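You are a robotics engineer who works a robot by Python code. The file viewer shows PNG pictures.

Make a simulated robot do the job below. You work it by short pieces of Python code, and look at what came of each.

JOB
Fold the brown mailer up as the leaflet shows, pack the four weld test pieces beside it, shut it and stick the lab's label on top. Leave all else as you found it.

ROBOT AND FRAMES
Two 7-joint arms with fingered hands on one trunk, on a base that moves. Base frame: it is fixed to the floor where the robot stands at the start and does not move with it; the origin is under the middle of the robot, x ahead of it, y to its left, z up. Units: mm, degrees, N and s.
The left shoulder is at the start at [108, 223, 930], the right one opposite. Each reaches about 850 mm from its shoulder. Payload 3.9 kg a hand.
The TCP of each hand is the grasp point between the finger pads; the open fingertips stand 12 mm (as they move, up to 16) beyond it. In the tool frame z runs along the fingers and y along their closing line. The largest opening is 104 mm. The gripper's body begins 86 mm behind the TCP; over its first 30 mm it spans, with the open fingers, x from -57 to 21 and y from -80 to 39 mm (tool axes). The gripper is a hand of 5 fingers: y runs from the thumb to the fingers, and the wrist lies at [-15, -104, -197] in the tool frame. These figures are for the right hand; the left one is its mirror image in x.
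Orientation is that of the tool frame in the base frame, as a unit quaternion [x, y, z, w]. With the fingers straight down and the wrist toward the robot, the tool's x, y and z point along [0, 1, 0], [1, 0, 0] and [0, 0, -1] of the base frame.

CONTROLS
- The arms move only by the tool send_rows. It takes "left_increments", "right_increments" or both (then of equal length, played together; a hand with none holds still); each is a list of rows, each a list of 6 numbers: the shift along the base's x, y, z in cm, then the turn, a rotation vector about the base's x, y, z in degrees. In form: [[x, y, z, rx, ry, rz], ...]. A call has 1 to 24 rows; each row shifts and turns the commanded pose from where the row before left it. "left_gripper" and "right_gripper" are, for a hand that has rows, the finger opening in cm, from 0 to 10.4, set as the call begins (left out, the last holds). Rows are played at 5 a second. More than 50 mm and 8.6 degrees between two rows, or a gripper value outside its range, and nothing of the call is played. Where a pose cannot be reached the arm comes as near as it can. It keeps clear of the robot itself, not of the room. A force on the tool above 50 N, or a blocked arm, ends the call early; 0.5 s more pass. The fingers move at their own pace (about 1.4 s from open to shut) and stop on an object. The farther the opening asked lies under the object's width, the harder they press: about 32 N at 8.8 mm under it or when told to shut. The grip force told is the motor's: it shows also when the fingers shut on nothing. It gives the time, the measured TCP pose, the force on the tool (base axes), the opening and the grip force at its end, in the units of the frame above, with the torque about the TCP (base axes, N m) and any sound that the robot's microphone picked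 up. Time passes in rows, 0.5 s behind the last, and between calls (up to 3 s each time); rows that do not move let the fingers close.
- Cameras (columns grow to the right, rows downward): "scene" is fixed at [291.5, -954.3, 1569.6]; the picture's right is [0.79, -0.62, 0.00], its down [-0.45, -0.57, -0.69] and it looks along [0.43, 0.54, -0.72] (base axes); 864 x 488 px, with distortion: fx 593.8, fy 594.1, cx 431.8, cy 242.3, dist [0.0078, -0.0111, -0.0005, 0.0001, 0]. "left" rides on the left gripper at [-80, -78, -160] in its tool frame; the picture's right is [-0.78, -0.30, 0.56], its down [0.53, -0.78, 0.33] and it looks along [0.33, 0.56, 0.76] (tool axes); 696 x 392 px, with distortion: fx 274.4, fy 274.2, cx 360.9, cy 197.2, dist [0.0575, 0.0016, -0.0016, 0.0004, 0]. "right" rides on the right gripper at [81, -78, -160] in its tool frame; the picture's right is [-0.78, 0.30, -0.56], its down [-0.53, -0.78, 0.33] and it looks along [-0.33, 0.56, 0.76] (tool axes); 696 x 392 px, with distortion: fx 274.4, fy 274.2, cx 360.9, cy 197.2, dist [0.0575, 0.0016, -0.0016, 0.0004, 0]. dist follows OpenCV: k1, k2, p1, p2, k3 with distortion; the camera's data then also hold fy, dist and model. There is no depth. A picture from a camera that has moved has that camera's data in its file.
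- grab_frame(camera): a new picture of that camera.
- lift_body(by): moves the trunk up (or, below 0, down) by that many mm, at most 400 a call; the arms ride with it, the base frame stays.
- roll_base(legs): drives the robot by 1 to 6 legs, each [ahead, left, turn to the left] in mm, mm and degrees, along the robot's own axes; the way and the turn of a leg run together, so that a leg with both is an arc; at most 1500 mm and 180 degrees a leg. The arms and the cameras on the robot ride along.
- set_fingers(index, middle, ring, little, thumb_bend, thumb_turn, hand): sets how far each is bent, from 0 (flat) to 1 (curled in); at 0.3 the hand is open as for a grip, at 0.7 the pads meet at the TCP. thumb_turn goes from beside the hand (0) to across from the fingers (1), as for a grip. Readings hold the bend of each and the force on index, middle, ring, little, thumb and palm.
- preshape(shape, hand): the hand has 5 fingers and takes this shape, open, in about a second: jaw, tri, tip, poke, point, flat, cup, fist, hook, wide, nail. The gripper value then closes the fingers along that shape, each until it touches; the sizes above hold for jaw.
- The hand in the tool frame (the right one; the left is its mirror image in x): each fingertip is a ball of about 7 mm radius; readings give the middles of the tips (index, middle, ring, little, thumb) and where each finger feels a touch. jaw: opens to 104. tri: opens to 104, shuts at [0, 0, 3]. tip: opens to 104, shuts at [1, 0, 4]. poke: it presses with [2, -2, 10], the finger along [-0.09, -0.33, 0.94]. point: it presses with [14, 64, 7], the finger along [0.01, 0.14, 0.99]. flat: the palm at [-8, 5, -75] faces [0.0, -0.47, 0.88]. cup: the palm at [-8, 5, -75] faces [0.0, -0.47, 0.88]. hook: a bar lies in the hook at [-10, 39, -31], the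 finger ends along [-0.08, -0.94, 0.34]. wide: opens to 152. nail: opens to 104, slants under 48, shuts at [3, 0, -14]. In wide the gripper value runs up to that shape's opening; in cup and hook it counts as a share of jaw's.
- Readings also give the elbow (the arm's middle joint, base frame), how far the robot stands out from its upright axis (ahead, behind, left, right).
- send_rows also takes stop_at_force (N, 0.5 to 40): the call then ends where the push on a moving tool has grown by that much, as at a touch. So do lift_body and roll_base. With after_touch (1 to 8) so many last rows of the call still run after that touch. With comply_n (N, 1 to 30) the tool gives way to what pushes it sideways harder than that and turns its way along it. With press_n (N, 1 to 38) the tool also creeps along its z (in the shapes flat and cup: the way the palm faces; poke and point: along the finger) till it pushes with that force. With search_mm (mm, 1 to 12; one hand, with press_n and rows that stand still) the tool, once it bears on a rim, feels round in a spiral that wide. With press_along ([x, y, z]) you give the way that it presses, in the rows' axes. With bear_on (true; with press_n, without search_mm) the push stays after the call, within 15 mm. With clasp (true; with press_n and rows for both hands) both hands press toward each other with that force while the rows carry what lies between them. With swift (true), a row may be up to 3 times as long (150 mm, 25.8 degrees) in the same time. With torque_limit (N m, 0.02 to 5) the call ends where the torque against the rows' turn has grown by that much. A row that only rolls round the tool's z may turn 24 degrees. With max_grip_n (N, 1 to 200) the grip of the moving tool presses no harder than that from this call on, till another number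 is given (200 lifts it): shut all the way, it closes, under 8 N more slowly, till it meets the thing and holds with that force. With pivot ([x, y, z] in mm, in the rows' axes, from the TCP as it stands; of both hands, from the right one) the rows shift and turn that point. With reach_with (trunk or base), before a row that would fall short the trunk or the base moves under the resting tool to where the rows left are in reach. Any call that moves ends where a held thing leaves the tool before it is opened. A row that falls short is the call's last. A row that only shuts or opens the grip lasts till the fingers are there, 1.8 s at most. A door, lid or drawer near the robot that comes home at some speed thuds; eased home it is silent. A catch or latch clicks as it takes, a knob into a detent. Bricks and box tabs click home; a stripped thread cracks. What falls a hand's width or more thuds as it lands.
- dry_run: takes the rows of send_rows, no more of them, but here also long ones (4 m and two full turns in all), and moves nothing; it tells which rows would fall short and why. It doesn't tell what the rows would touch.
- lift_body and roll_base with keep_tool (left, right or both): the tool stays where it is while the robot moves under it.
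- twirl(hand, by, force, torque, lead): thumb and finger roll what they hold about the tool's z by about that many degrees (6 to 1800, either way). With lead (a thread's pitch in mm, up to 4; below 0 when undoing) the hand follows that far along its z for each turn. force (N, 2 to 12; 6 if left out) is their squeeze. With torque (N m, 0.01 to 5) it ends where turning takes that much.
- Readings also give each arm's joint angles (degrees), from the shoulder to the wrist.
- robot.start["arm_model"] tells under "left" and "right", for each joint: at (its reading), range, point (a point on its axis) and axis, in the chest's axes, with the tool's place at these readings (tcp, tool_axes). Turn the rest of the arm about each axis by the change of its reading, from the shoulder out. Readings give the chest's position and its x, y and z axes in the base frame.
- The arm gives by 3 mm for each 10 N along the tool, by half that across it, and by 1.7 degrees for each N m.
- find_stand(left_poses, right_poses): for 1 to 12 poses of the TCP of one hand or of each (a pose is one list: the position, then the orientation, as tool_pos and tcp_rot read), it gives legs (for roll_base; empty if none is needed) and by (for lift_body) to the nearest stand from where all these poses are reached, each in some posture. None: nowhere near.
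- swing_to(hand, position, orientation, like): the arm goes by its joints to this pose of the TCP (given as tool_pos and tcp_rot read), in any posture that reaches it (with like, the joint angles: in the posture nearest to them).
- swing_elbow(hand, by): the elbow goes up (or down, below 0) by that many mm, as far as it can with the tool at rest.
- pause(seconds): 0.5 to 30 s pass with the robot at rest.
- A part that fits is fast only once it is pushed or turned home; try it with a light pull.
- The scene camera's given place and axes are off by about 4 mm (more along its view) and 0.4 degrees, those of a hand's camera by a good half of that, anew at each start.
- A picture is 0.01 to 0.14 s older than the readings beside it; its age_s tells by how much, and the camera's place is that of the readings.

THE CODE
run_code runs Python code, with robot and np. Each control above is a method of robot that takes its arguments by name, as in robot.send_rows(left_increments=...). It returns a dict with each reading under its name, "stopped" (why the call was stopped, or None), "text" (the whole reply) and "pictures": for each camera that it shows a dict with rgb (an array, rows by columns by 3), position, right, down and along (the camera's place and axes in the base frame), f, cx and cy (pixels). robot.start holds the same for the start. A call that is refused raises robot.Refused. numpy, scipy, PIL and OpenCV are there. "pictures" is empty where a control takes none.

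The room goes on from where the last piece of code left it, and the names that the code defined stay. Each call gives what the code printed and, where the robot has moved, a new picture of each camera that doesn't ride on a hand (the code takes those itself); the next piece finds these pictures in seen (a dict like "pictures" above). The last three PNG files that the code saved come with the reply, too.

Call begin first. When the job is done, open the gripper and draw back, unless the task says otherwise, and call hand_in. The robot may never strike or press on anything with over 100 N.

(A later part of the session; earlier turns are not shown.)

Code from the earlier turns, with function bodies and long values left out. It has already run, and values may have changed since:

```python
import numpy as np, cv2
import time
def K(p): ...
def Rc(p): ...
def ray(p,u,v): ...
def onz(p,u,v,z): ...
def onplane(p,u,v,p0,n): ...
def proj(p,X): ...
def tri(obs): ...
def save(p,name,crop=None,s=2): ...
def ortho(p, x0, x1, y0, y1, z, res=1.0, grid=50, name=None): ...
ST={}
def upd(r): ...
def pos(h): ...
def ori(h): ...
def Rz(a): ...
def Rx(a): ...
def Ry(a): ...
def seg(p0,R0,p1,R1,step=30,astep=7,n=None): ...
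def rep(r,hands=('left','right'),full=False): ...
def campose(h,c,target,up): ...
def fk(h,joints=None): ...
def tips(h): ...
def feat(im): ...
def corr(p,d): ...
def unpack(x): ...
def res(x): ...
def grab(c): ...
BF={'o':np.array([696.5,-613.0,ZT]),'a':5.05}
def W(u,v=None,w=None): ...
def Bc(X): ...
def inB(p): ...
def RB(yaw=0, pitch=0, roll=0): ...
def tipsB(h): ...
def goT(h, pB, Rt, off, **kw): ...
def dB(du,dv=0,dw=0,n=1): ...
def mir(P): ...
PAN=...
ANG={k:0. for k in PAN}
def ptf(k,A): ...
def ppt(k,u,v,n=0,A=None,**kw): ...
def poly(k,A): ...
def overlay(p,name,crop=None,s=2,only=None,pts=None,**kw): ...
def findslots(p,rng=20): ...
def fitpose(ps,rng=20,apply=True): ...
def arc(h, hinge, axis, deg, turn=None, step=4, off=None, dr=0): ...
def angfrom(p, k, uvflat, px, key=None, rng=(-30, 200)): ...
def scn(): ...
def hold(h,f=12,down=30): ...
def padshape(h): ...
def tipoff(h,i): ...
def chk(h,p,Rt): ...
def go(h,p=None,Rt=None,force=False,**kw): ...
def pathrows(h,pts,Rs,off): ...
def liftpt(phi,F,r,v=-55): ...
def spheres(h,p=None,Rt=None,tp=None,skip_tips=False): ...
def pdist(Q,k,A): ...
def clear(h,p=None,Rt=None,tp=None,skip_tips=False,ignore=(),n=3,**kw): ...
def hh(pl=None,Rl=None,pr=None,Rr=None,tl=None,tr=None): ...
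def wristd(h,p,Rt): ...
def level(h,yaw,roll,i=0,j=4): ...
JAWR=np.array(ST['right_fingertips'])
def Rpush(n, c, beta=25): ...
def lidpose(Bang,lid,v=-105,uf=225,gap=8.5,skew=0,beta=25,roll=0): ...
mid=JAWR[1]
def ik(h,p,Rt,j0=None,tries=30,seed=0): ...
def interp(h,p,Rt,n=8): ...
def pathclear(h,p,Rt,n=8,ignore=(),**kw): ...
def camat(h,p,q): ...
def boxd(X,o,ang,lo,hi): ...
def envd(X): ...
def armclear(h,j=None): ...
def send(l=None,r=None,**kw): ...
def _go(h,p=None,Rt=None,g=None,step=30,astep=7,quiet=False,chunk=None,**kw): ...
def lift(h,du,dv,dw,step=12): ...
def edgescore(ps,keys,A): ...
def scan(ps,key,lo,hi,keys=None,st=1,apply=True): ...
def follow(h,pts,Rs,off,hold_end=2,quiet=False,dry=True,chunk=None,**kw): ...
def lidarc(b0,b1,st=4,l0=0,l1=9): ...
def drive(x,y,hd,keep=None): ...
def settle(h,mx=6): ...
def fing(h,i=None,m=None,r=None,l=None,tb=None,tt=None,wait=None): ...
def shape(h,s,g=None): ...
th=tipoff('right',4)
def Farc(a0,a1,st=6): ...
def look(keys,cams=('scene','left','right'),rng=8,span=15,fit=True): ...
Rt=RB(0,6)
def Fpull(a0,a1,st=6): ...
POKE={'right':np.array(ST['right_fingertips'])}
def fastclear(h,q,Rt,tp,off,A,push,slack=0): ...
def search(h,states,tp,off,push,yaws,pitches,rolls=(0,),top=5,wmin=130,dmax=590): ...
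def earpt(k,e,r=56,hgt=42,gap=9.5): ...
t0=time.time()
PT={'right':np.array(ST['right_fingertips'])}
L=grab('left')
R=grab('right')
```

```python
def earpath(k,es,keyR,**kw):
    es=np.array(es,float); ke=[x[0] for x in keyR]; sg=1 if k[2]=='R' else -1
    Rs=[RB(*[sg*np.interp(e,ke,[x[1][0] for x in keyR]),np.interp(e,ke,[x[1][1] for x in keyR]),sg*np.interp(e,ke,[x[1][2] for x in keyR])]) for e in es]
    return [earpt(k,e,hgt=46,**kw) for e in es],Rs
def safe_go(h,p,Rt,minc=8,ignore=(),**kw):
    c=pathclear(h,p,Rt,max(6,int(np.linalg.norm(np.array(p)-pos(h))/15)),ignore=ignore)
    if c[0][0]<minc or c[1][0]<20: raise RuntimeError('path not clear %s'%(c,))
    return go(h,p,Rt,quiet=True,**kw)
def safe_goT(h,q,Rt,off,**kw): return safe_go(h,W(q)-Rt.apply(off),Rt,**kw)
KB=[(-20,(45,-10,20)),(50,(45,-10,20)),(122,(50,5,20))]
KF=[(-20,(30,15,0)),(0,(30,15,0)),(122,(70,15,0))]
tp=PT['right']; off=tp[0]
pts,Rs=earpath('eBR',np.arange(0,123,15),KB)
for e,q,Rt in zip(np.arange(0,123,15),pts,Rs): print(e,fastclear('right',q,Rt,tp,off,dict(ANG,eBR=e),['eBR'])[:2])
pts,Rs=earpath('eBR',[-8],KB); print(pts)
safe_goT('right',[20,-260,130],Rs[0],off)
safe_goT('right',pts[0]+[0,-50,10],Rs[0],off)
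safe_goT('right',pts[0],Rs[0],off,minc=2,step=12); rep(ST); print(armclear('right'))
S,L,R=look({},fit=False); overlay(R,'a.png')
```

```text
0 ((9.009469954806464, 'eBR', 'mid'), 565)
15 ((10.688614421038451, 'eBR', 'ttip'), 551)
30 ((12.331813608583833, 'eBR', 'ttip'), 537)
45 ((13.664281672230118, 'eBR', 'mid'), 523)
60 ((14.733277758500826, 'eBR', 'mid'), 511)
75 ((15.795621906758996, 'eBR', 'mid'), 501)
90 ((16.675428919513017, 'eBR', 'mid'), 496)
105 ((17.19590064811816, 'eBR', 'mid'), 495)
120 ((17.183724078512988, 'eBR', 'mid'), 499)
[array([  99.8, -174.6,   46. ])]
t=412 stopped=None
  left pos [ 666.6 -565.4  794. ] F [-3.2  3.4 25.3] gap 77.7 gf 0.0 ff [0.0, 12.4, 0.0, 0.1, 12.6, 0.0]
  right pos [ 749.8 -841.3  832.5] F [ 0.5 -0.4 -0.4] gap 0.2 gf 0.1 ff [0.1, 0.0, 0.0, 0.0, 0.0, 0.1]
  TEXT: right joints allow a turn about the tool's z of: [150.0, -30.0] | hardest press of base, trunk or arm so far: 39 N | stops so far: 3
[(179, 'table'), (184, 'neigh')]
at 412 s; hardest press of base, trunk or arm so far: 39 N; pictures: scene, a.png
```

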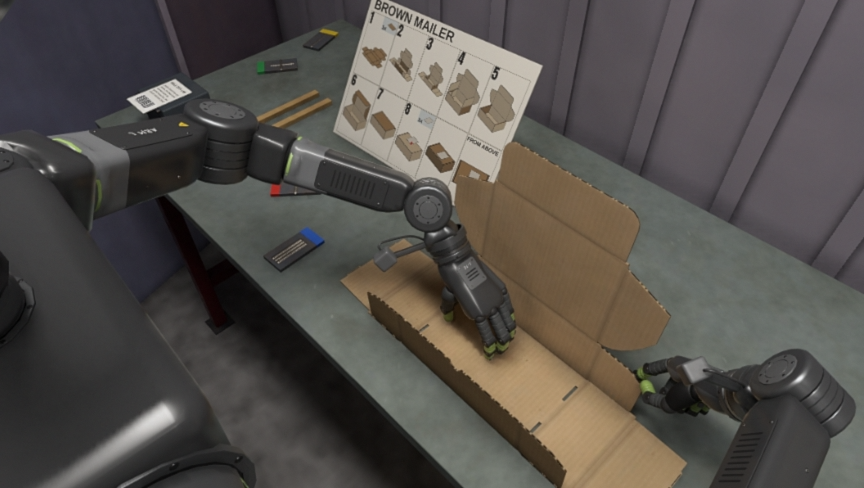

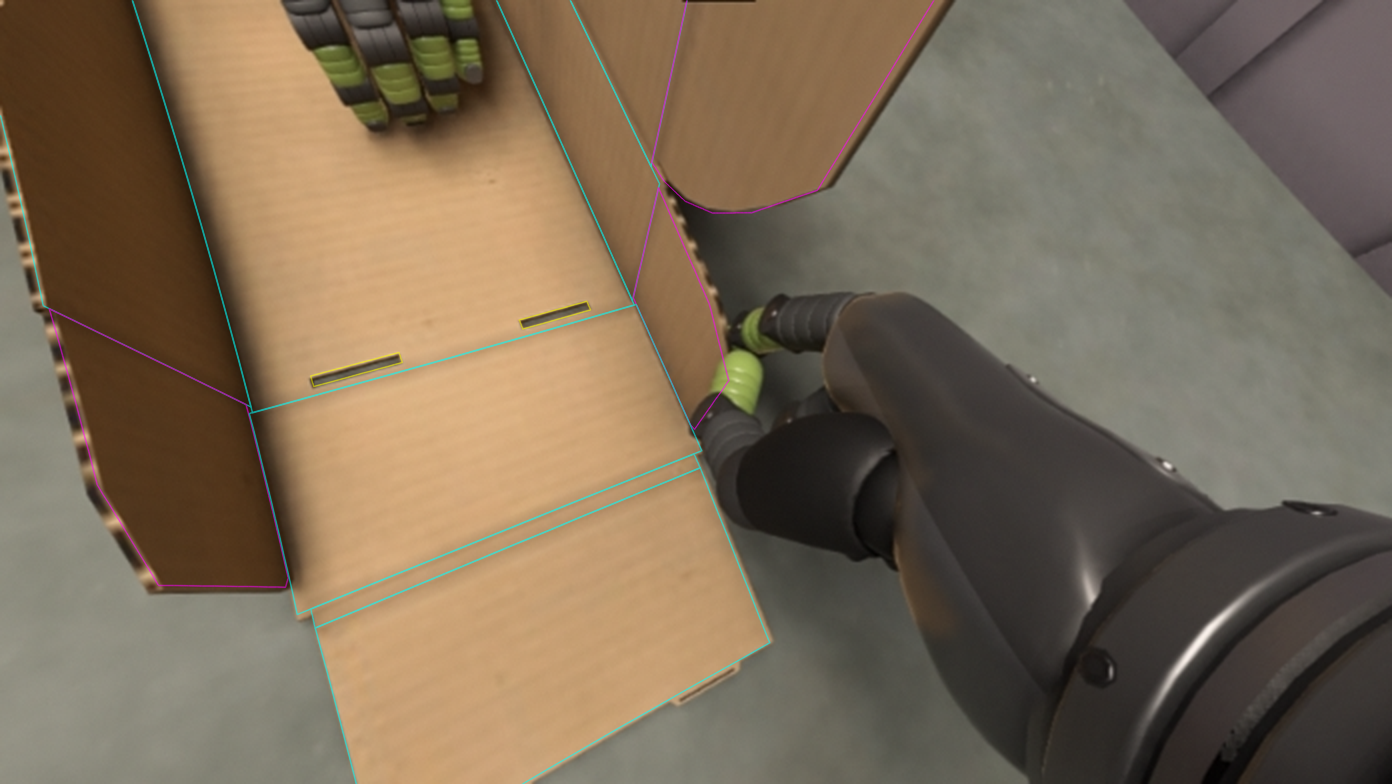

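```python
pts,Rs=earpath('eBR',np.linspace(0,120,16),KB); follow('right',pts,Rs,off)
upd(robot.pause(seconds=5)); rep(ST); S,L,R=look({'eBR':120},fit=False); overlay(R,'a.png')
pts,Rs=earpath('eBR',np.linspace(112,70,7),KB); follow('right',pts,Rs,off)
S,L,R=look({'eBR':92,'B':86},fit=False); overlay(R,'b.png'); overlay(L,'c.png')
```

```text
t=417 stopped=None
  left pos [ 666.6 -565.1  794.6] F [-1.   1.7 24.4] gap 80.1 gf 0.0 ff [0.0, 10.4, 0.1, 0.1, 14.0, 0.0]
  right pos [ 677.9 -776.5  823.9] F [ 0.2 -0.7 -0.7] gap 95.9 gf 0.2 ff [0.7, 0.0, 0.0, 0.0, 0.0, 0.0]
  TEXT: right joints allow a turn about the tool's z of: [200.0, -100.0] | hardest press of base, trunk or arm so far: 39 N | stops so far: 3
  point at [  28.2 -102.4   53. ] [(145, 'table'), (157, 'neigh')]
t=422 stopped=None
  left pos [ 666.6 -564.9  794.7] F [-2.1  3.5 23.8] gap 79.3 gf 0.1 ff [0.1, 11.7, 0.1, 0.1, 13.0, 0.0]
  right pos [ 677.8 -776.4  823.9] F [ 0.6 -0.2  0. ] gap 0.0 gf 0.0 ff [0.5, 0.0, 0.1, 0.1, 0.1, 0.1]
  TEXT: hardest press of base, trunk or arm so far: 39 N | stops so far: 3
eBR 117.5 score 0.55 next 0.35
t=424 stopped=None
  left pos [ 666.6 -565.2  794.6] F [-2.3  2.1 24.7] gap 79.3 gf 0.0 ff [0.1, 11.7, 0.0, 0.0, 13.0, 0.0]
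  right pos [ 682.7 -821.9  833.6] F [ 0.4 -0.5 -0.2] gap 95.8 gf 0.1 ff [0.1, 0.1, 0.0, 0.0, 0.0, 0.0]
  TEXT: right joints allow a turn about the tool's z of: [190.0, -80.0] | hardest press of base, trunk or arm so far: 39 N | stops so far: 3
  point at [  32.7 -149.2   50.7] [(158, 'neigh'), (168, 'table')]
eBR 86.0 score 0.46 next 0.29
B 83.5 score 0.31 next 0.25
at 424 s; hardest press of base, trunk or arm so far: 39 N; pictures: scene, a.png, b.png, c.png
```

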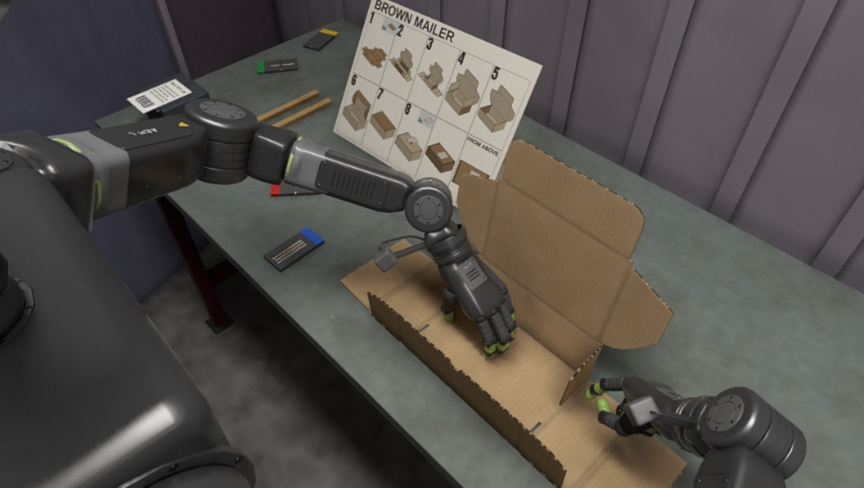

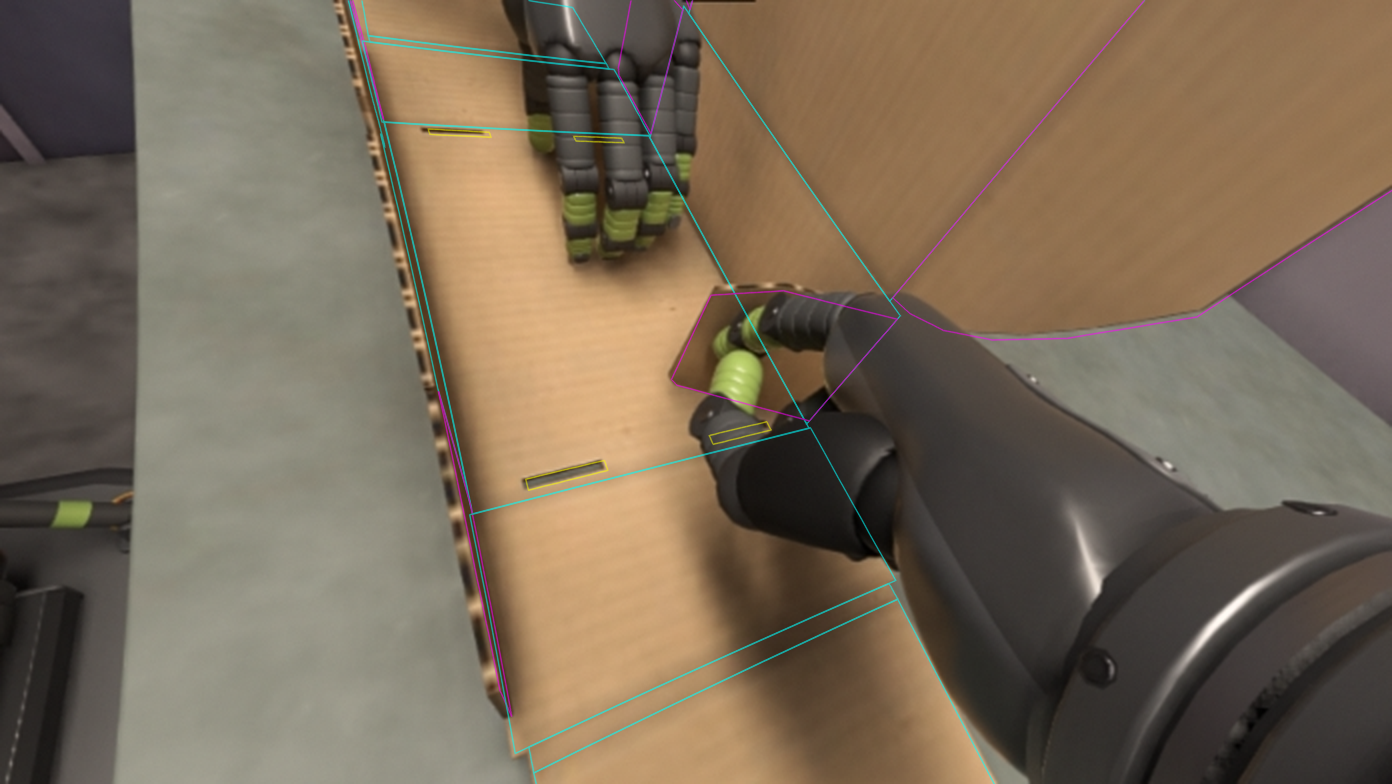

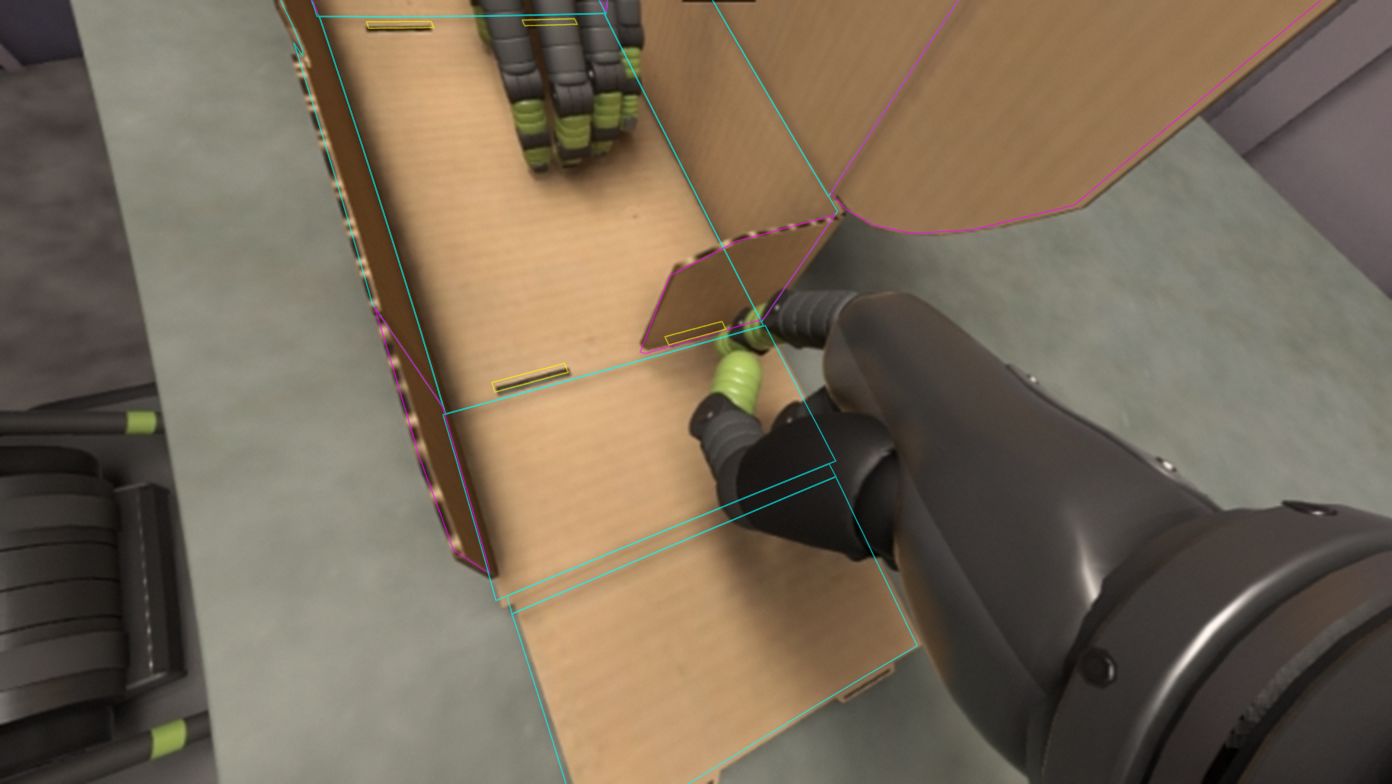

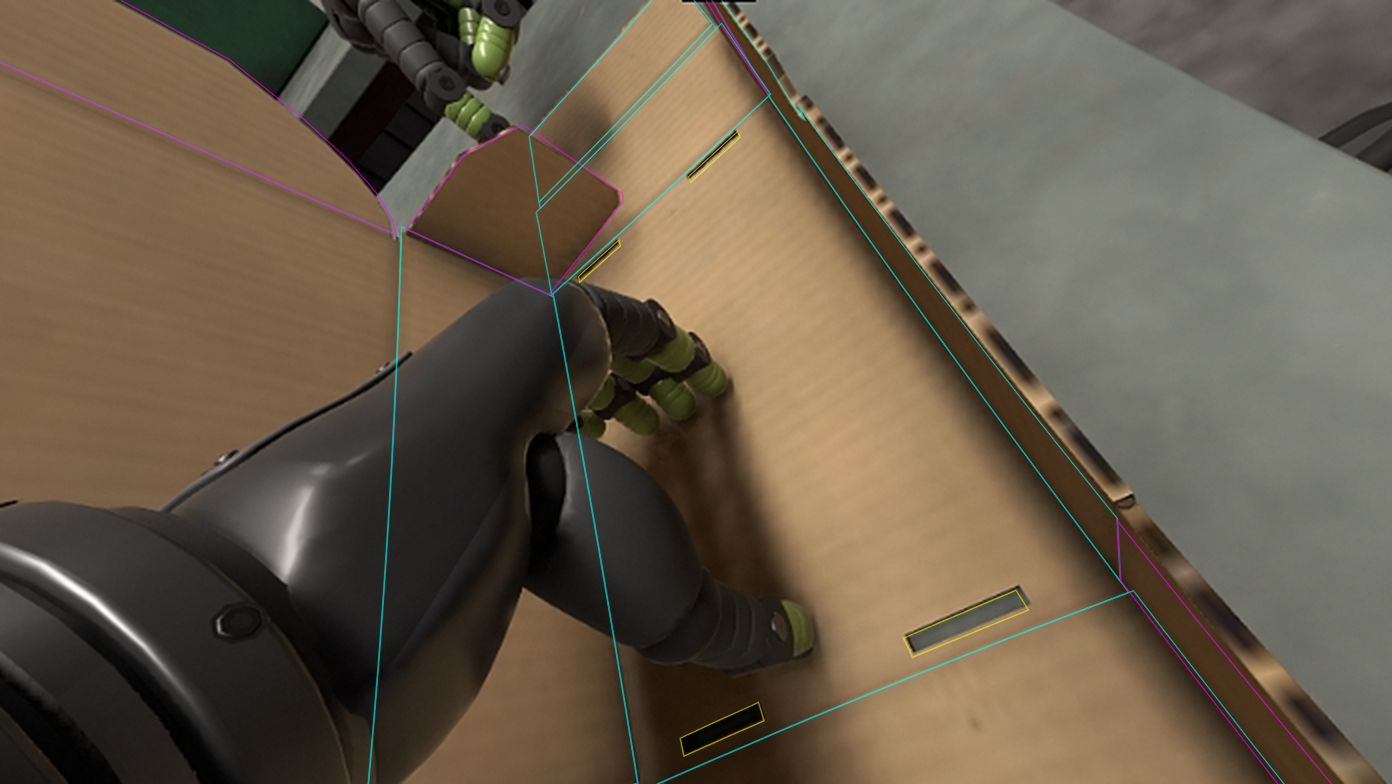

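```python
L0=grab('left'); R0=grab('right'); S0=scn()
upd(robot.pause(seconds=30))
L=grab('left'); R=grab('right'); S=scn()
def diffim(a,b): 
    g=lambda p:cv2.cvtColor(p['rgb'],cv2.COLOR_RGB2GRAY).astype('f4'); A_,B_=g(a),g(b); B_*=A_.mean()/B_.mean(); return np.clip(np.dstack([A_,B_,B_])*1.3,0,255).astype('u1')
save(diffim(L0,L),'a.png'); save(diffim(R0,R),'b.png'); save(diffim(S0,S),'c.png',(300,60,780,488),2.5)
```

```text
at 454 s; hardest press of base, trunk or arm so far: 39 N; pictures: scene, a.png, b.png, c.png
```

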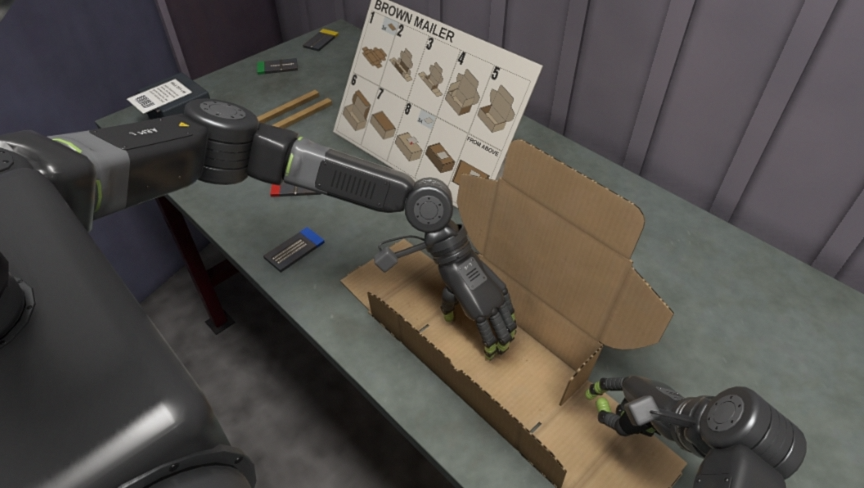

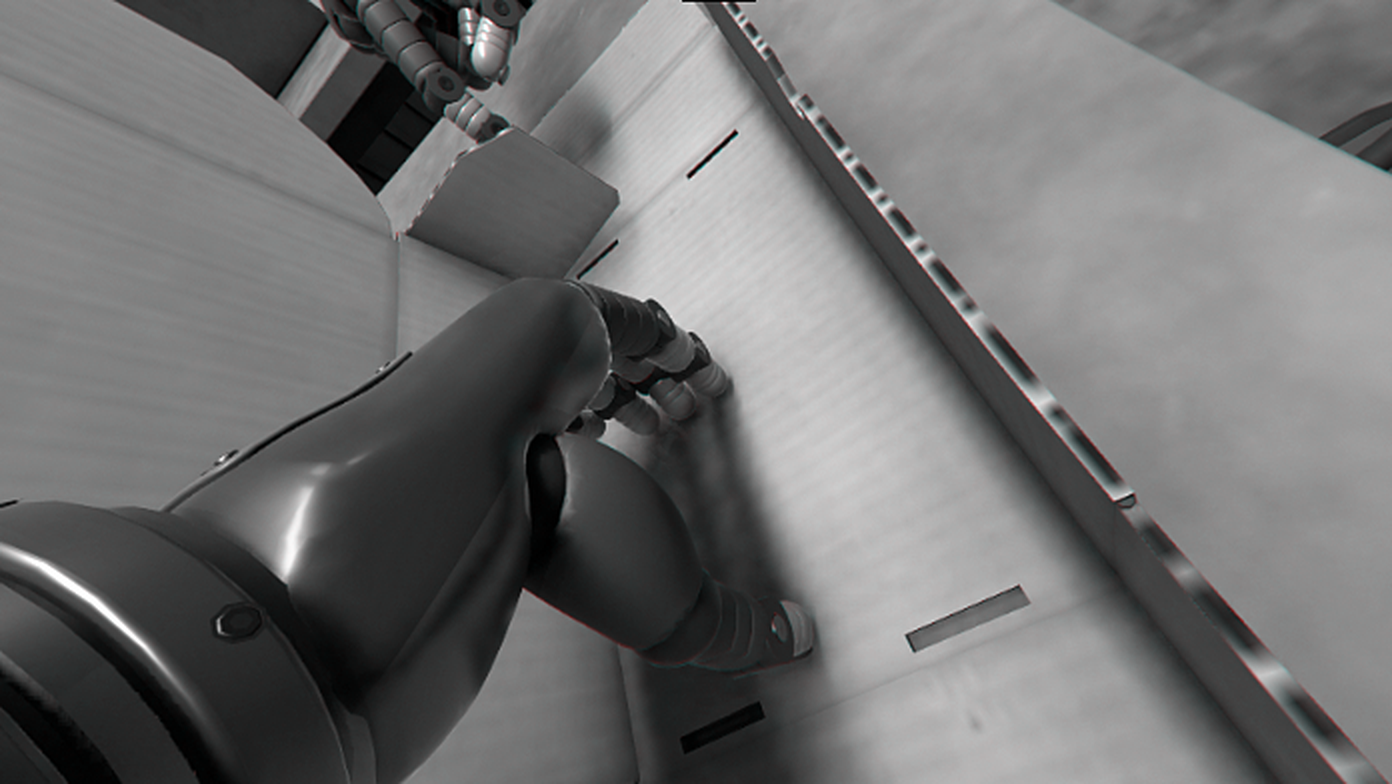

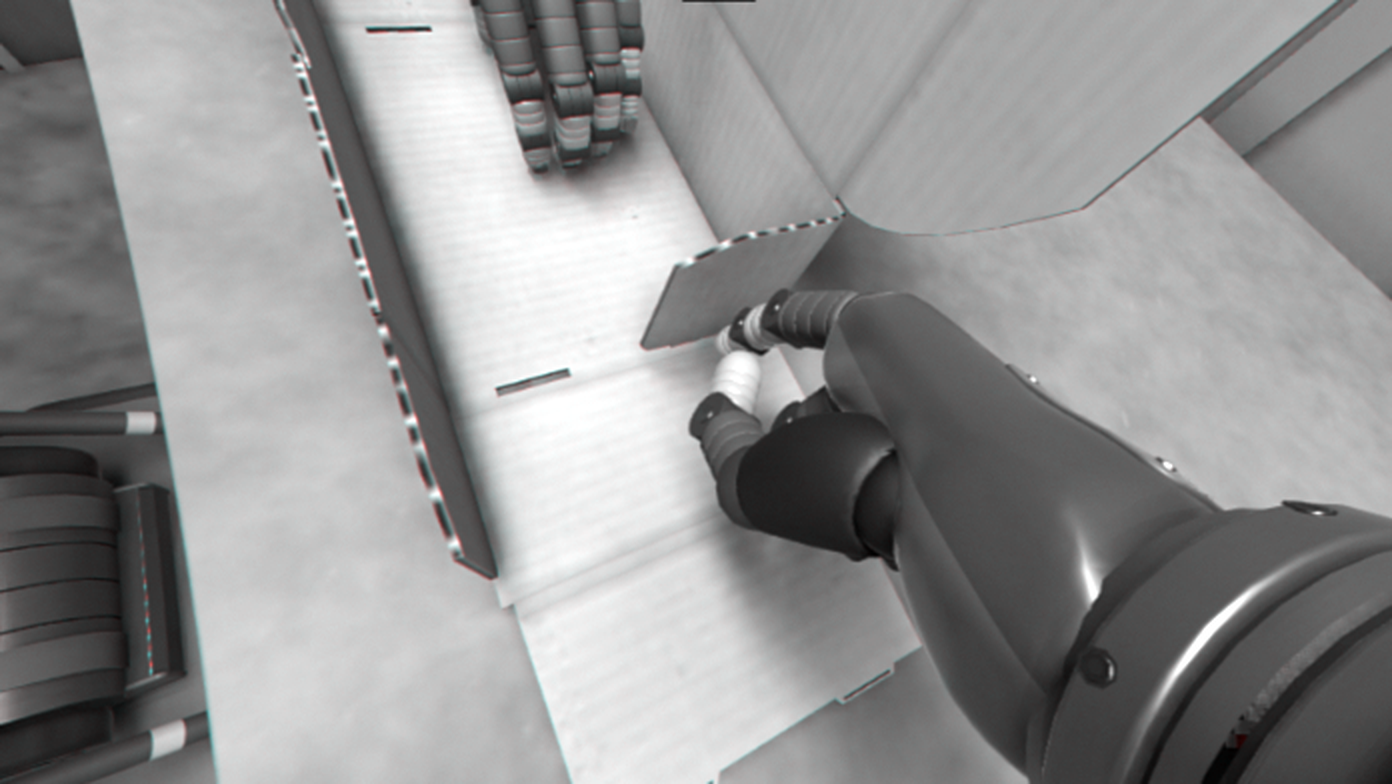

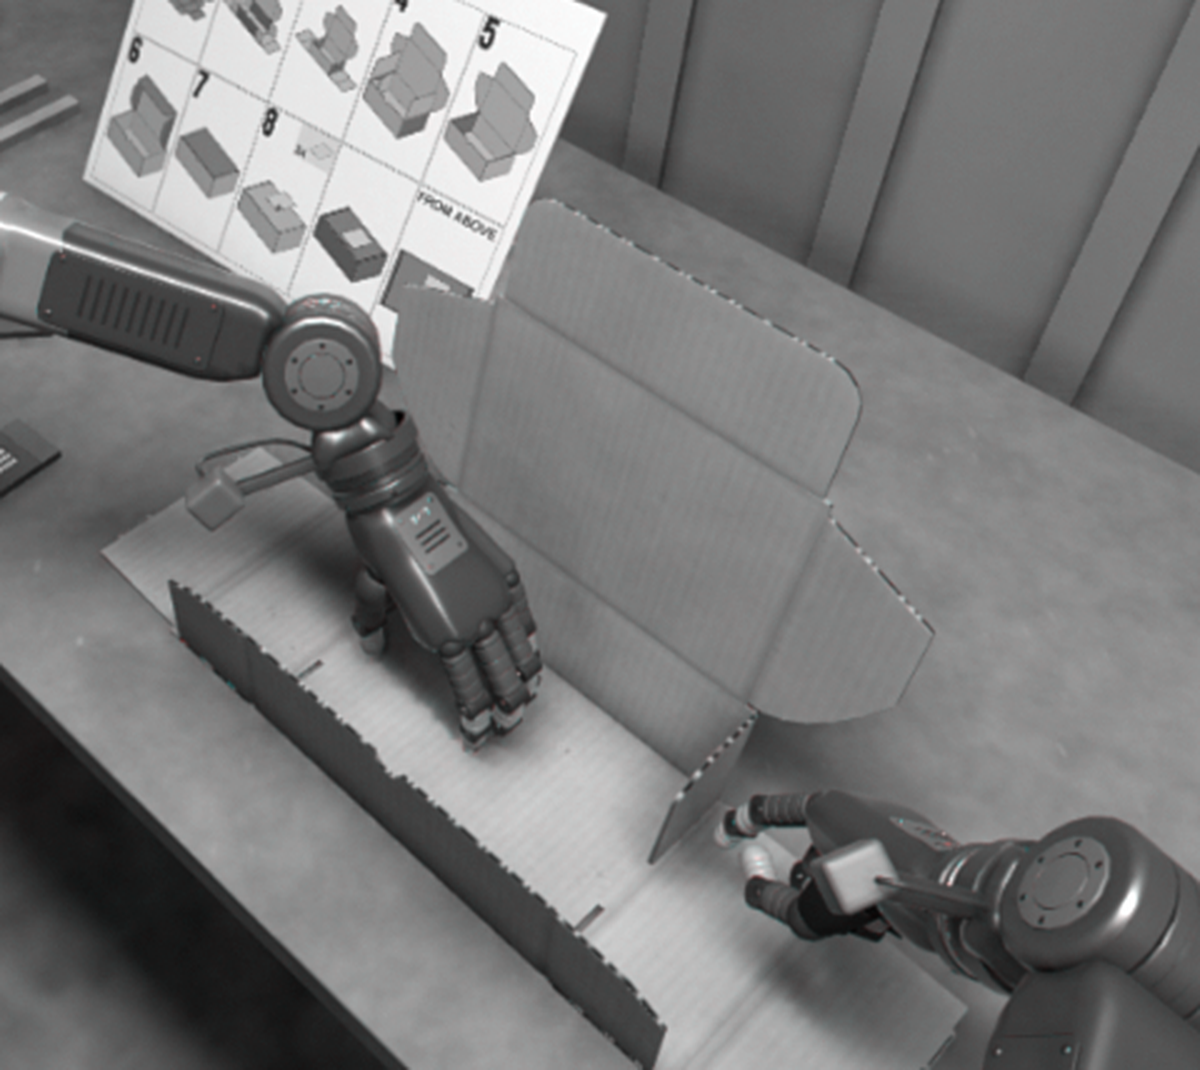

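```python
ANG.update(eBR=87,B=83.5,F=87)
def earin(k,e,r=58,hgt=52): return earpt(k,e,r=r,hgt=hgt,gap=-7.5)
for es in[(100,70,40,15,-8),(100,70,40),(40,15,-8)]:
    search('right',[(earin('eBR',e),{'eBR':min(e,87)}) for e in es],tp,off,['eBR'],range(0,91,15),(-20,-10,5,20),(-20,0,20),top=3)
```

```text
((30, -10, -20), 14, ('eBR', 'mid'), 377, 431, 274)
((15, -10, -20), 13, ('eBR', 'mid'), 378, 428, 274)
((45, -10, -20), 13, ('eBR', 'mid'), 387, 445, 274)
((0, -10, -20), 15, ('eBR', 'mid'), 391, 402, 279)
((15, -10, -20), 14, ('eBR', 'mid'), 378, 388, 279)
((30, -20, -20), 14, ('eBR', 'mid'), 404, 415, 299)
((15, 5, -20), 18, ('eBR', 'mid'), 361, 400, 233)
((30, 5, -20), 17, ('eBR', 'mid'), 368, 409, 233)
((0, 5, -20), 16, ('eBR', 'mid'), 372, 407, 233)
at 454 s; hardest press of base, trunk or arm so far: 39 N; pictures: none, as the robot has not moved
```

```python
Rt=RB(30,-10,-20)
lift('right',-5,-15,75)
safe_goT('right',earin('eBR',104)+[0,0,65],Rt,off); safe_goT('right',earin('eBR',104),Rt,off,minc=3,step=12)
follow('right',[earin('eBR',e) for e in np.linspace(96,-6,14)],Rt,off); upd(robot.pause(seconds=2))
follow('right',[earin('eBR',e) for e in (10,25)],Rt,off,quiet=True); ANG['eBR']=5
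lift('right',-20,0,75)
S,L,R=look({'eBR':5,'B':83},fit=True,span=12); overlay(R,'a.png')
def Fpt(a,v=-50,r=62,gap=9.5): return ppt('F',-79-r,v,-gap,F=a)
search('right',[(Fpt(a),{'F':a}) for a in (86,105,121)],tp,off,['F'],range(-15,46,15),(5,20,30),(-20,0,20),top=3)
```

```text
t=464 stopped=None
  left pos [ 666.8 -565.7  794.3] F [-0.6  0.2 23.7] gap 79.3 gf 0.0 ff [0.1, 8.8, 0.0, 0.0, 14.8, 0.0]
  right pos [ 721.  -834.5  851.2] F [ 0.3 -0.3  0.7] gap 95.8 gf 0.0 ff [0.4, 0.1, 0.1, 0.0, 0.0, 0.0]
  TEXT: right joints allow a turn about the tool's z of: [140.0, -180.0] | hardest press of base, trunk or arm so far: 39 N | stops so far: 3
  point at [  82.3 -178.    54.2] [(169, 'neigh'), (191, 'table')]
fit n=5 shift [ 0.2 -1.   0.2] res 1.1
{'o': array([ 667. , -619.2,  781. ]), 'a': np.float64(5.045123230450071)}
eBR 12.0 score 0.22 next 0.19
B 78.5 score 0.17 next 0.15
((30, 30, -20), 22, ('F', 'mid'), 317, 337, 145)
((15, 30, -20), 22, ('F', 'mid'), 329, 346, 145)
((0, 30, 0), 22, ('F', 'mid'), 326, 343, 147)
at 469 s; hardest press of base, trunk or arm so far: 39 N; pictures: scene, a.png
```

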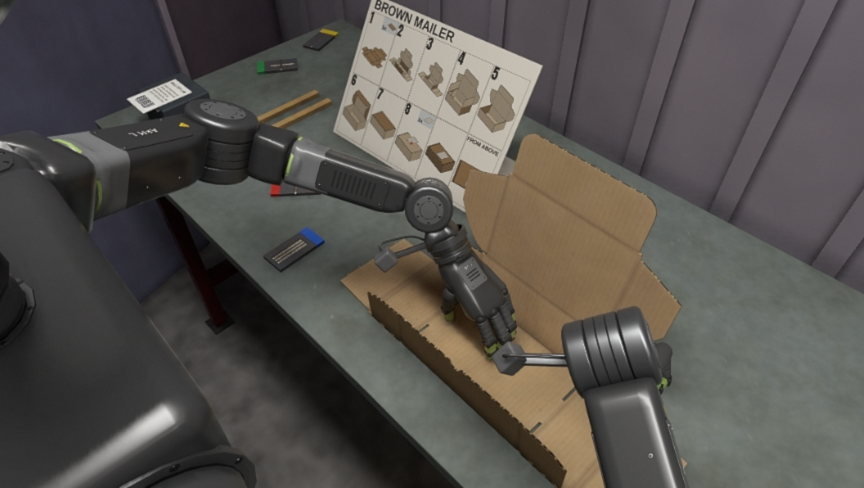

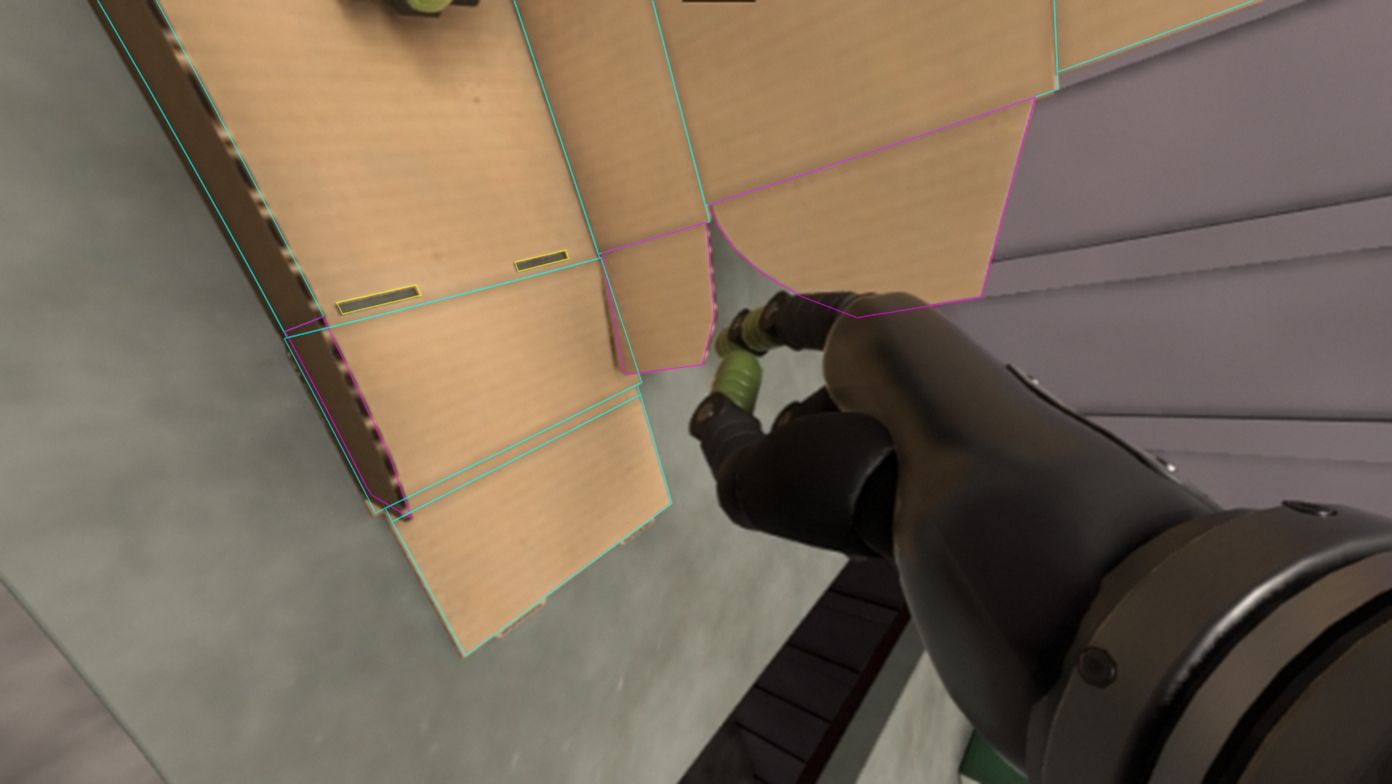

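```python
Rt=RB(10,18,0)
safe_goT('right',[-60,-170,150],Rt,off); safe_goT('right',Fpt(70)+[0,0,70],Rt,off); safe_goT('right',Fpt(74),Rt,off,minc=3,step=12)
follow('right',[Fpt(a) for a in np.linspace(82,121,8)],Rt,off); upd(robot.pause(seconds=5)); S,L,R=look({'F':119},fit=False,span=7)
follow('right',[Fpt(a) for a in np.linspace(114,76,7)],Rt,off); S,L,R=look({'F':92},fit=False,span=10); overlay(L,'a.png'); overlay(R,'b.png')
```

```text
Traceback (most recent call last):
  File "code70", line 3, in <module>
    safe_goT('right',[-60,-170,150],Rt,off); safe_goT('right',Fpt(70)+[0,0,70],Rt,off); safe_goT('right',Fpt(74),Rt,off,minc=3,step=12)
                                             ~~~~~~~~^^^^^^^^^^^^^^^^^^^^^^^^^^^^^^^^^
  File "code65", line 10, in safe_goT
    def safe_goT(h,q,Rt,off,**kw): return safe_go(h,W(q)-Rt.apply(off),Rt,**kw)
                                          ~~~~~~~^^^^^^^^^^^^^^^^^^^^^^^^^^^^^^
  File "code65", line 9, in safe_go
    return go(h,p,Rt,quiet=True,**kw)
  File "code31", line 11, in go
    if not t.startswith('every row is in reach') and not force: raise RuntimeError(t)
                                                                ^^^^^^^^^^^^^^^^^^^^^
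RuntimeError: right hand would fall short: row 1, 2, 3, 4, 5 (row 1: joint 4 at its end (1 is at the shoulder); short by 23.0 mm and 0.0 degrees; the last pose is in reach with the trunk moved by 50.0 mm; with reach_with the robot looks for a place from which the rows are in reach)
right fingertips at the last pose, as now bent (base frame): [[563.0, -677.0, 908.0], [488.0, -721.0, 941.0], [488.0, -738.0, 946.0], [489.0, -750.0, 950.0], [525.0, -683.0, 924.0]]
at 472 s; hardest press of base, trunk or arm so far: 39 N; pictures: scene
```

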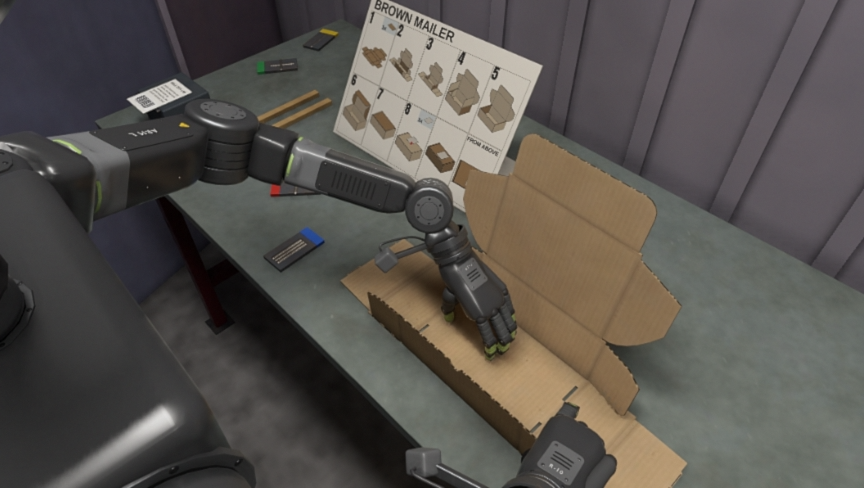

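```python
Rt=RB(45,15,-20)
for q in ([-60,-170,150],[-105,-90,115],Fpt(74,-60),Fpt(121,-60)): print(fastclear('right',q,Rt,tp,off,dict(ANG,F=121 if q[0]>-59 else 87),['F'])[:2])
safe_goT('right',[-60,-170,150],Rt,off); safe_goT('right',[-105,-90,115],Rt,off); safe_goT('right',Fpt(72,-60),Rt,off,minc=3,step=12)
follow('right',[Fpt(a,-60) for a in np.linspace(82,121,8)],Rt,off); upd(robot.pause(seconds=5)); S,L,R=look({'F':119},fit=False,span=7)
follow('right',[Fpt(a,-60) for a in np.linspace(114,76,7)],Rt,off); S,L,R=look({'F':92},fit=False,span=10); overlay(L,'a.png'); overlay(R,'b.png')
```

```text
((70.20201539099361, 'eFR', 'tip'), 270)
((43.76028406415723, 'eFR', 'tip'), 240)
((32.45878702375331, 'F', 'mid'), 283)
((26.027589789186173, 'F', 'mid'), 314)
t=480 stopped=None
  left pos [ 666.8 -565.6  794.6] F [-1.   1.7 24.3] gap 78.7 gf 0.0 ff [0.1, 10.9, 0.0, 0.0, 14.0, 0.0]
  right pos [ 587.9 -737.9  830.2] F [-2.2 -0.5 -0.6] gap 95.7 gf 0.1 ff [2.7, 0.0, 0.0, 0.0, 0.1, 0.0]
  TEXT: right joints allow a turn about the tool's z of: [80.0, -270.0] | hardest press of base, trunk or arm so far: 39 N | stops so far: 3
  point at [-54.6 -57.9  60.8] [(161, 'table'), (205, 'neigh')]
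F 122.0 score 0.37 next 0.26
t=488 stopped=None
  left pos [ 666.6 -566.   795. ] F [-0.2  1.7 26.4] gap 79.1 gf 0.1 ff [0.0, 11.9, 0.1, 0.0, 13.6, 0.0]
  right pos [ 538.1 -744.5  828.5] F [-0.1 -0.7  0. ] gap 96.1 gf 0.1 ff [0.0, 0.0, 0.0, 0.0, 0.0, 0.0]
  TEXT: right joints allow a turn about the tool's z of: [70.0, -280.0] | hardest press of base, trunk or arm so far: 39 N | stops so far: 3
  point at [-104.1  -60.4   58.8] [(179, 'table'), (229, 'neigh')]
F 91.0 score 0.51 next 0.34
at 488 s; hardest press of base, trunk or arm so far: 39 N; pictures: scene, a.png, b.png
```

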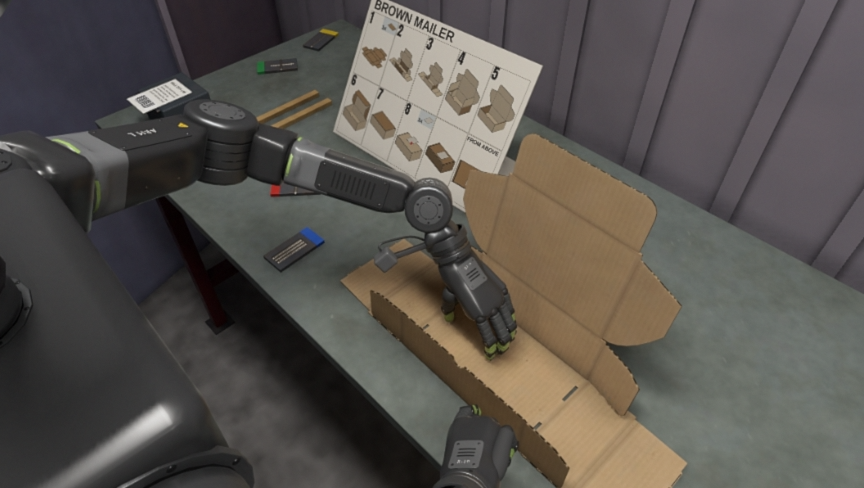

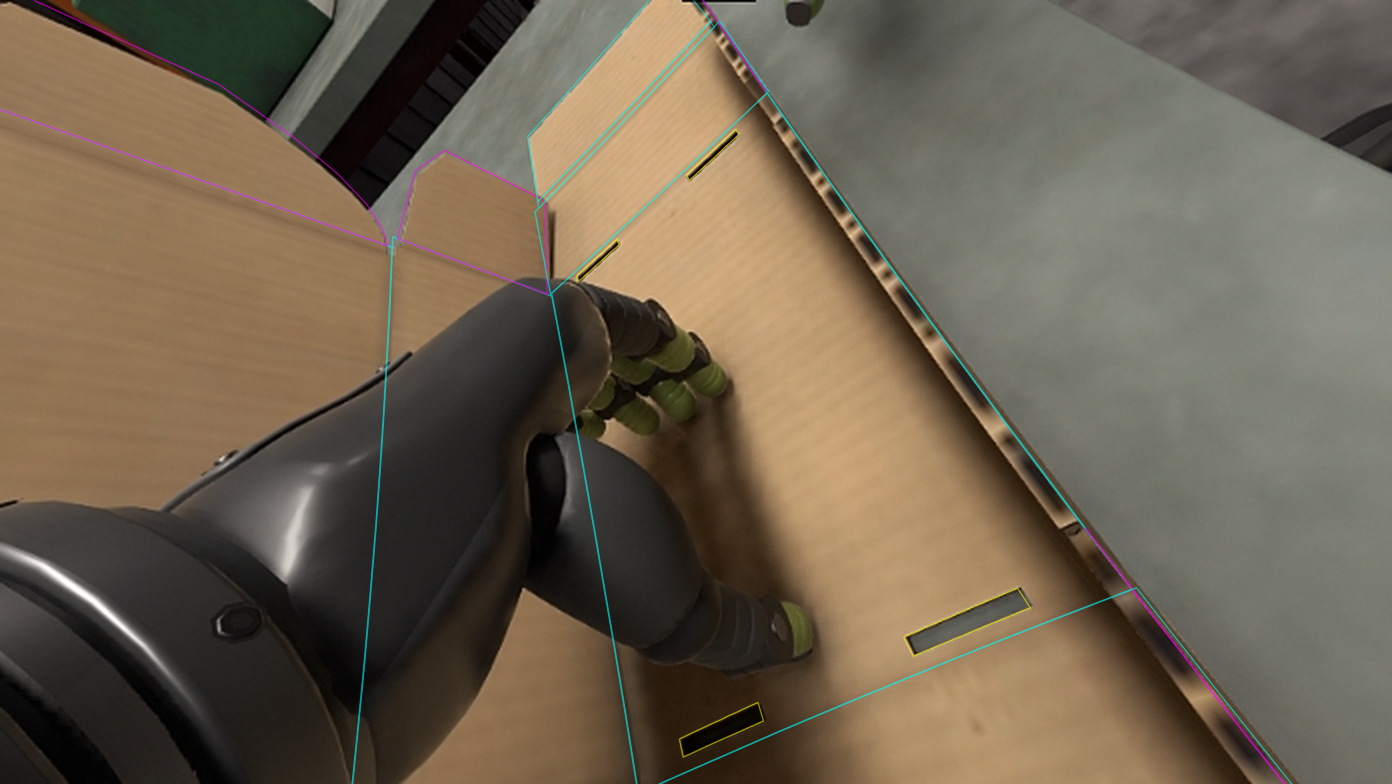

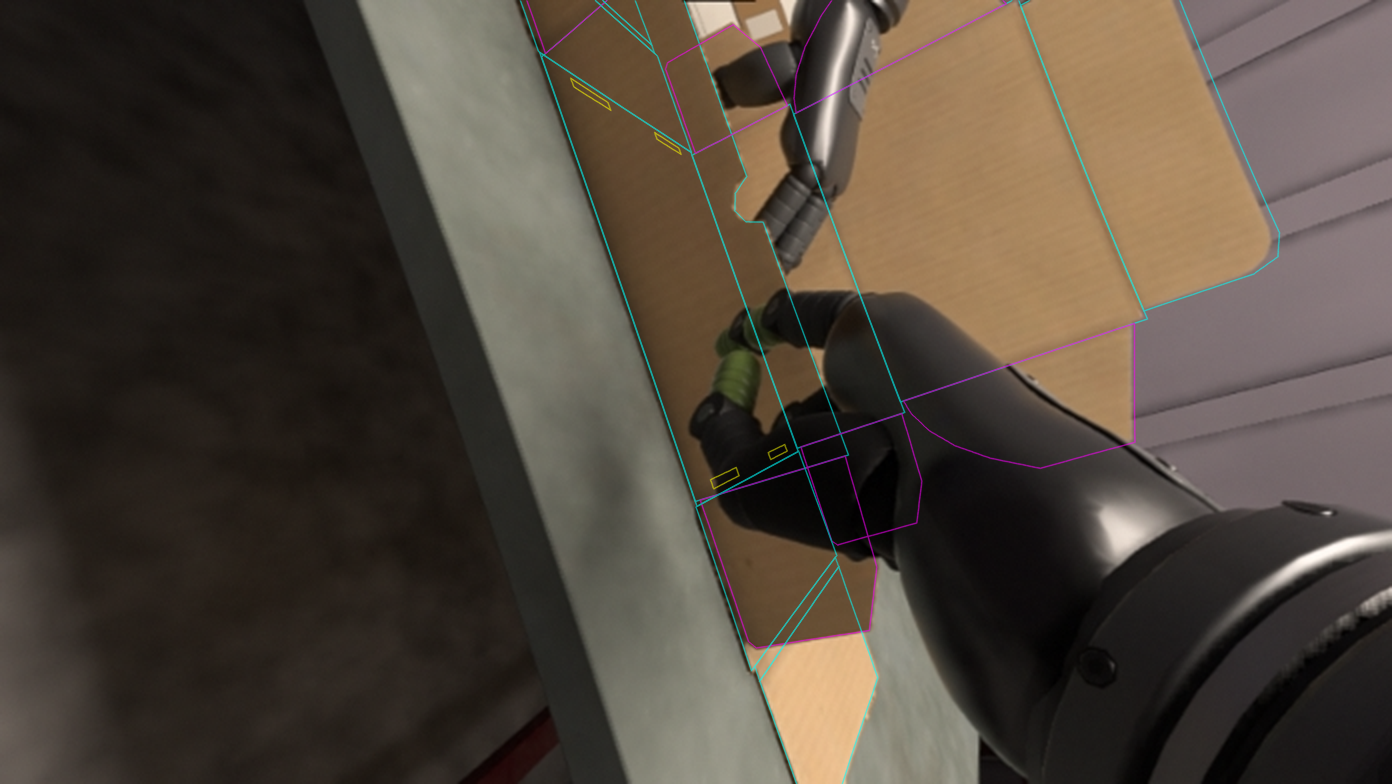

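```python
ANG['F']=92
JAWL=JAWR*[-1,1,1]
out=[]
for yaw in range(-90,-9,15):
  for v in range(190,271,15):
    for u in (-20,0,20):
      Rt=RB(yaw,0,0); p=W(u,v,12); T=Bc(Rt.apply(JAWL)+p)[[0,1,4]]
      if abs(T[:,0]).max()>66 or T[:,1].max()>282: continue
      c=clear('left',p,Rt,tp=JAWL,ignore=('table','oL','bL','iL','floor'),n=1,B=124,lid=9)[0]; out.append((c,yaw,u,v))
out.sort(reverse=True); print(out[:6])
lift('right',-10,-20,60); safe_goT('right',[-60,-220,150],RB(55,10,-10),off); safe_goT('right',[60,-300,190],RB(60,10,0),off)
```

```text
[((28, 'wL', 'cam'), -15, 0, 265), ((23, 'wL', 'cam'), -15, 0, 250), ((17, 'eBL', 'pip'), -30, 0, 250), ((14, 'eBL', 'pip'), -45, -20, 235), ((11, 'eBL', 'pip'), -15, 0, 235), ((10, 'eBL', 'pip'), -45, 0, 235)]
at 495 s; hardest press of base, trunk or arm so far: 39 N; pictures: scene
```

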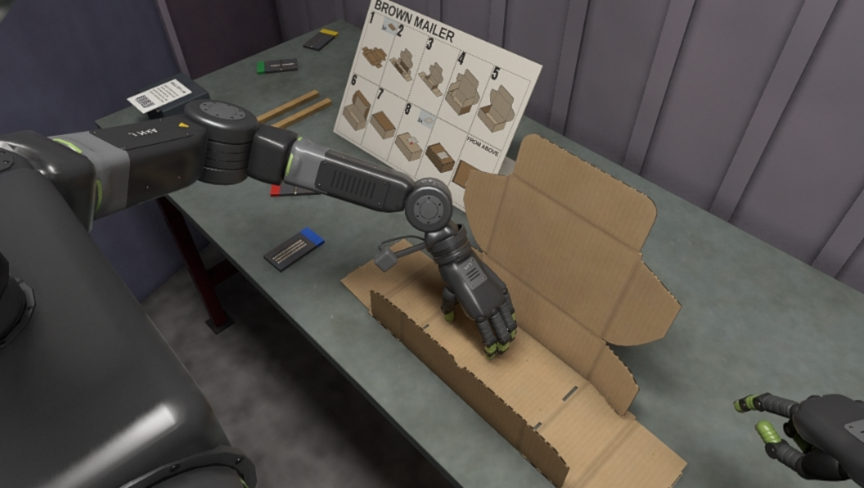

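```python
lift('left',0,0,100); safe_go('left',W(-15,200,130),RB(-50)); 
shape('right','jaw'); drive(240,-650,20,'both')
go('left',W(0,255,40),RB(-18),g=10.0,quiet=True); settle('left'); Rl=level('left',-18,0,1,4); go('left',W(0,255,30),Rl,quiet=True); hold('left',30,26)
S,L,R=look({'B':79},span=6); ANG['lid']=-1
q,Rt=lidpose(ANG['B'],-1,-100,uf=215,skew=-30,beta=45,gap=16); p=W(q)-Rt.apply(mid)
p1=p+Rz(BF['a']).apply([5,-110,50]); print(pathclear('right',p1,Rt,12),wristd('right',p1,Rt),wristd('right',p,Rt)); overlay(L,'a.png')
```

```text
t=506 stopped=None
  left pos [ 634.7 -420.7  911.5] F [ 0.4  0.  -1. ] gap 82.4 gf 0.1 ff [0.1, 0.1, 0.0, 0.0, 0.1, 0.0]
  right pos [ 740.7 -974.2  958.2] F [ 0.   0.4 -0.1] gap 103.7 gf 0.0 ff [0.0, 0.1, 0.0, 0.0, 0.0, 0.1]
  TEXT: hardest press of base, trunk or arm so far: 39 N | stops so far: 3
[237.5, -646.6, 20.0] [(271, 'table'), (341, 'leaflet')] [(79, 'machines'), (237, 'neigh')]
t=514 stopped=None
  left pos [ 649.8 -368.1  791. ] F [-6.5  1.9 31.6] gap 95.3 gf 0.1 ff [0.0, 18.2, 0.1, 0.1, 12.8, 0.0]
  TEXT: left joints allow a turn about the tool's z of: [20.0, -170.0] | hardest press of base, trunk or arm so far: 39 N | stops so far: 3
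[[ 56.3 228.6   7.7]
 [ 59.6 245.1   8.1]
 [ 68.9 260.1  12.9]
 [ 70.4 276.5  31.7]
 [-52.  271.3   7.1]]
fit n=6 shift [-1.  -0.8  0.2] res 1.4
{'o': array([ 666., -620.,  781.]), 'a': np.float64(5.250459968172496)}
B 78.0 score 0.37 next 0.26
((16, 'wR', 'tip'), (432, 'cam', 'tip')) 610 586
at 515 s; hardest press of base, trunk or arm so far: 39 N; pictures: scene, a.png
```

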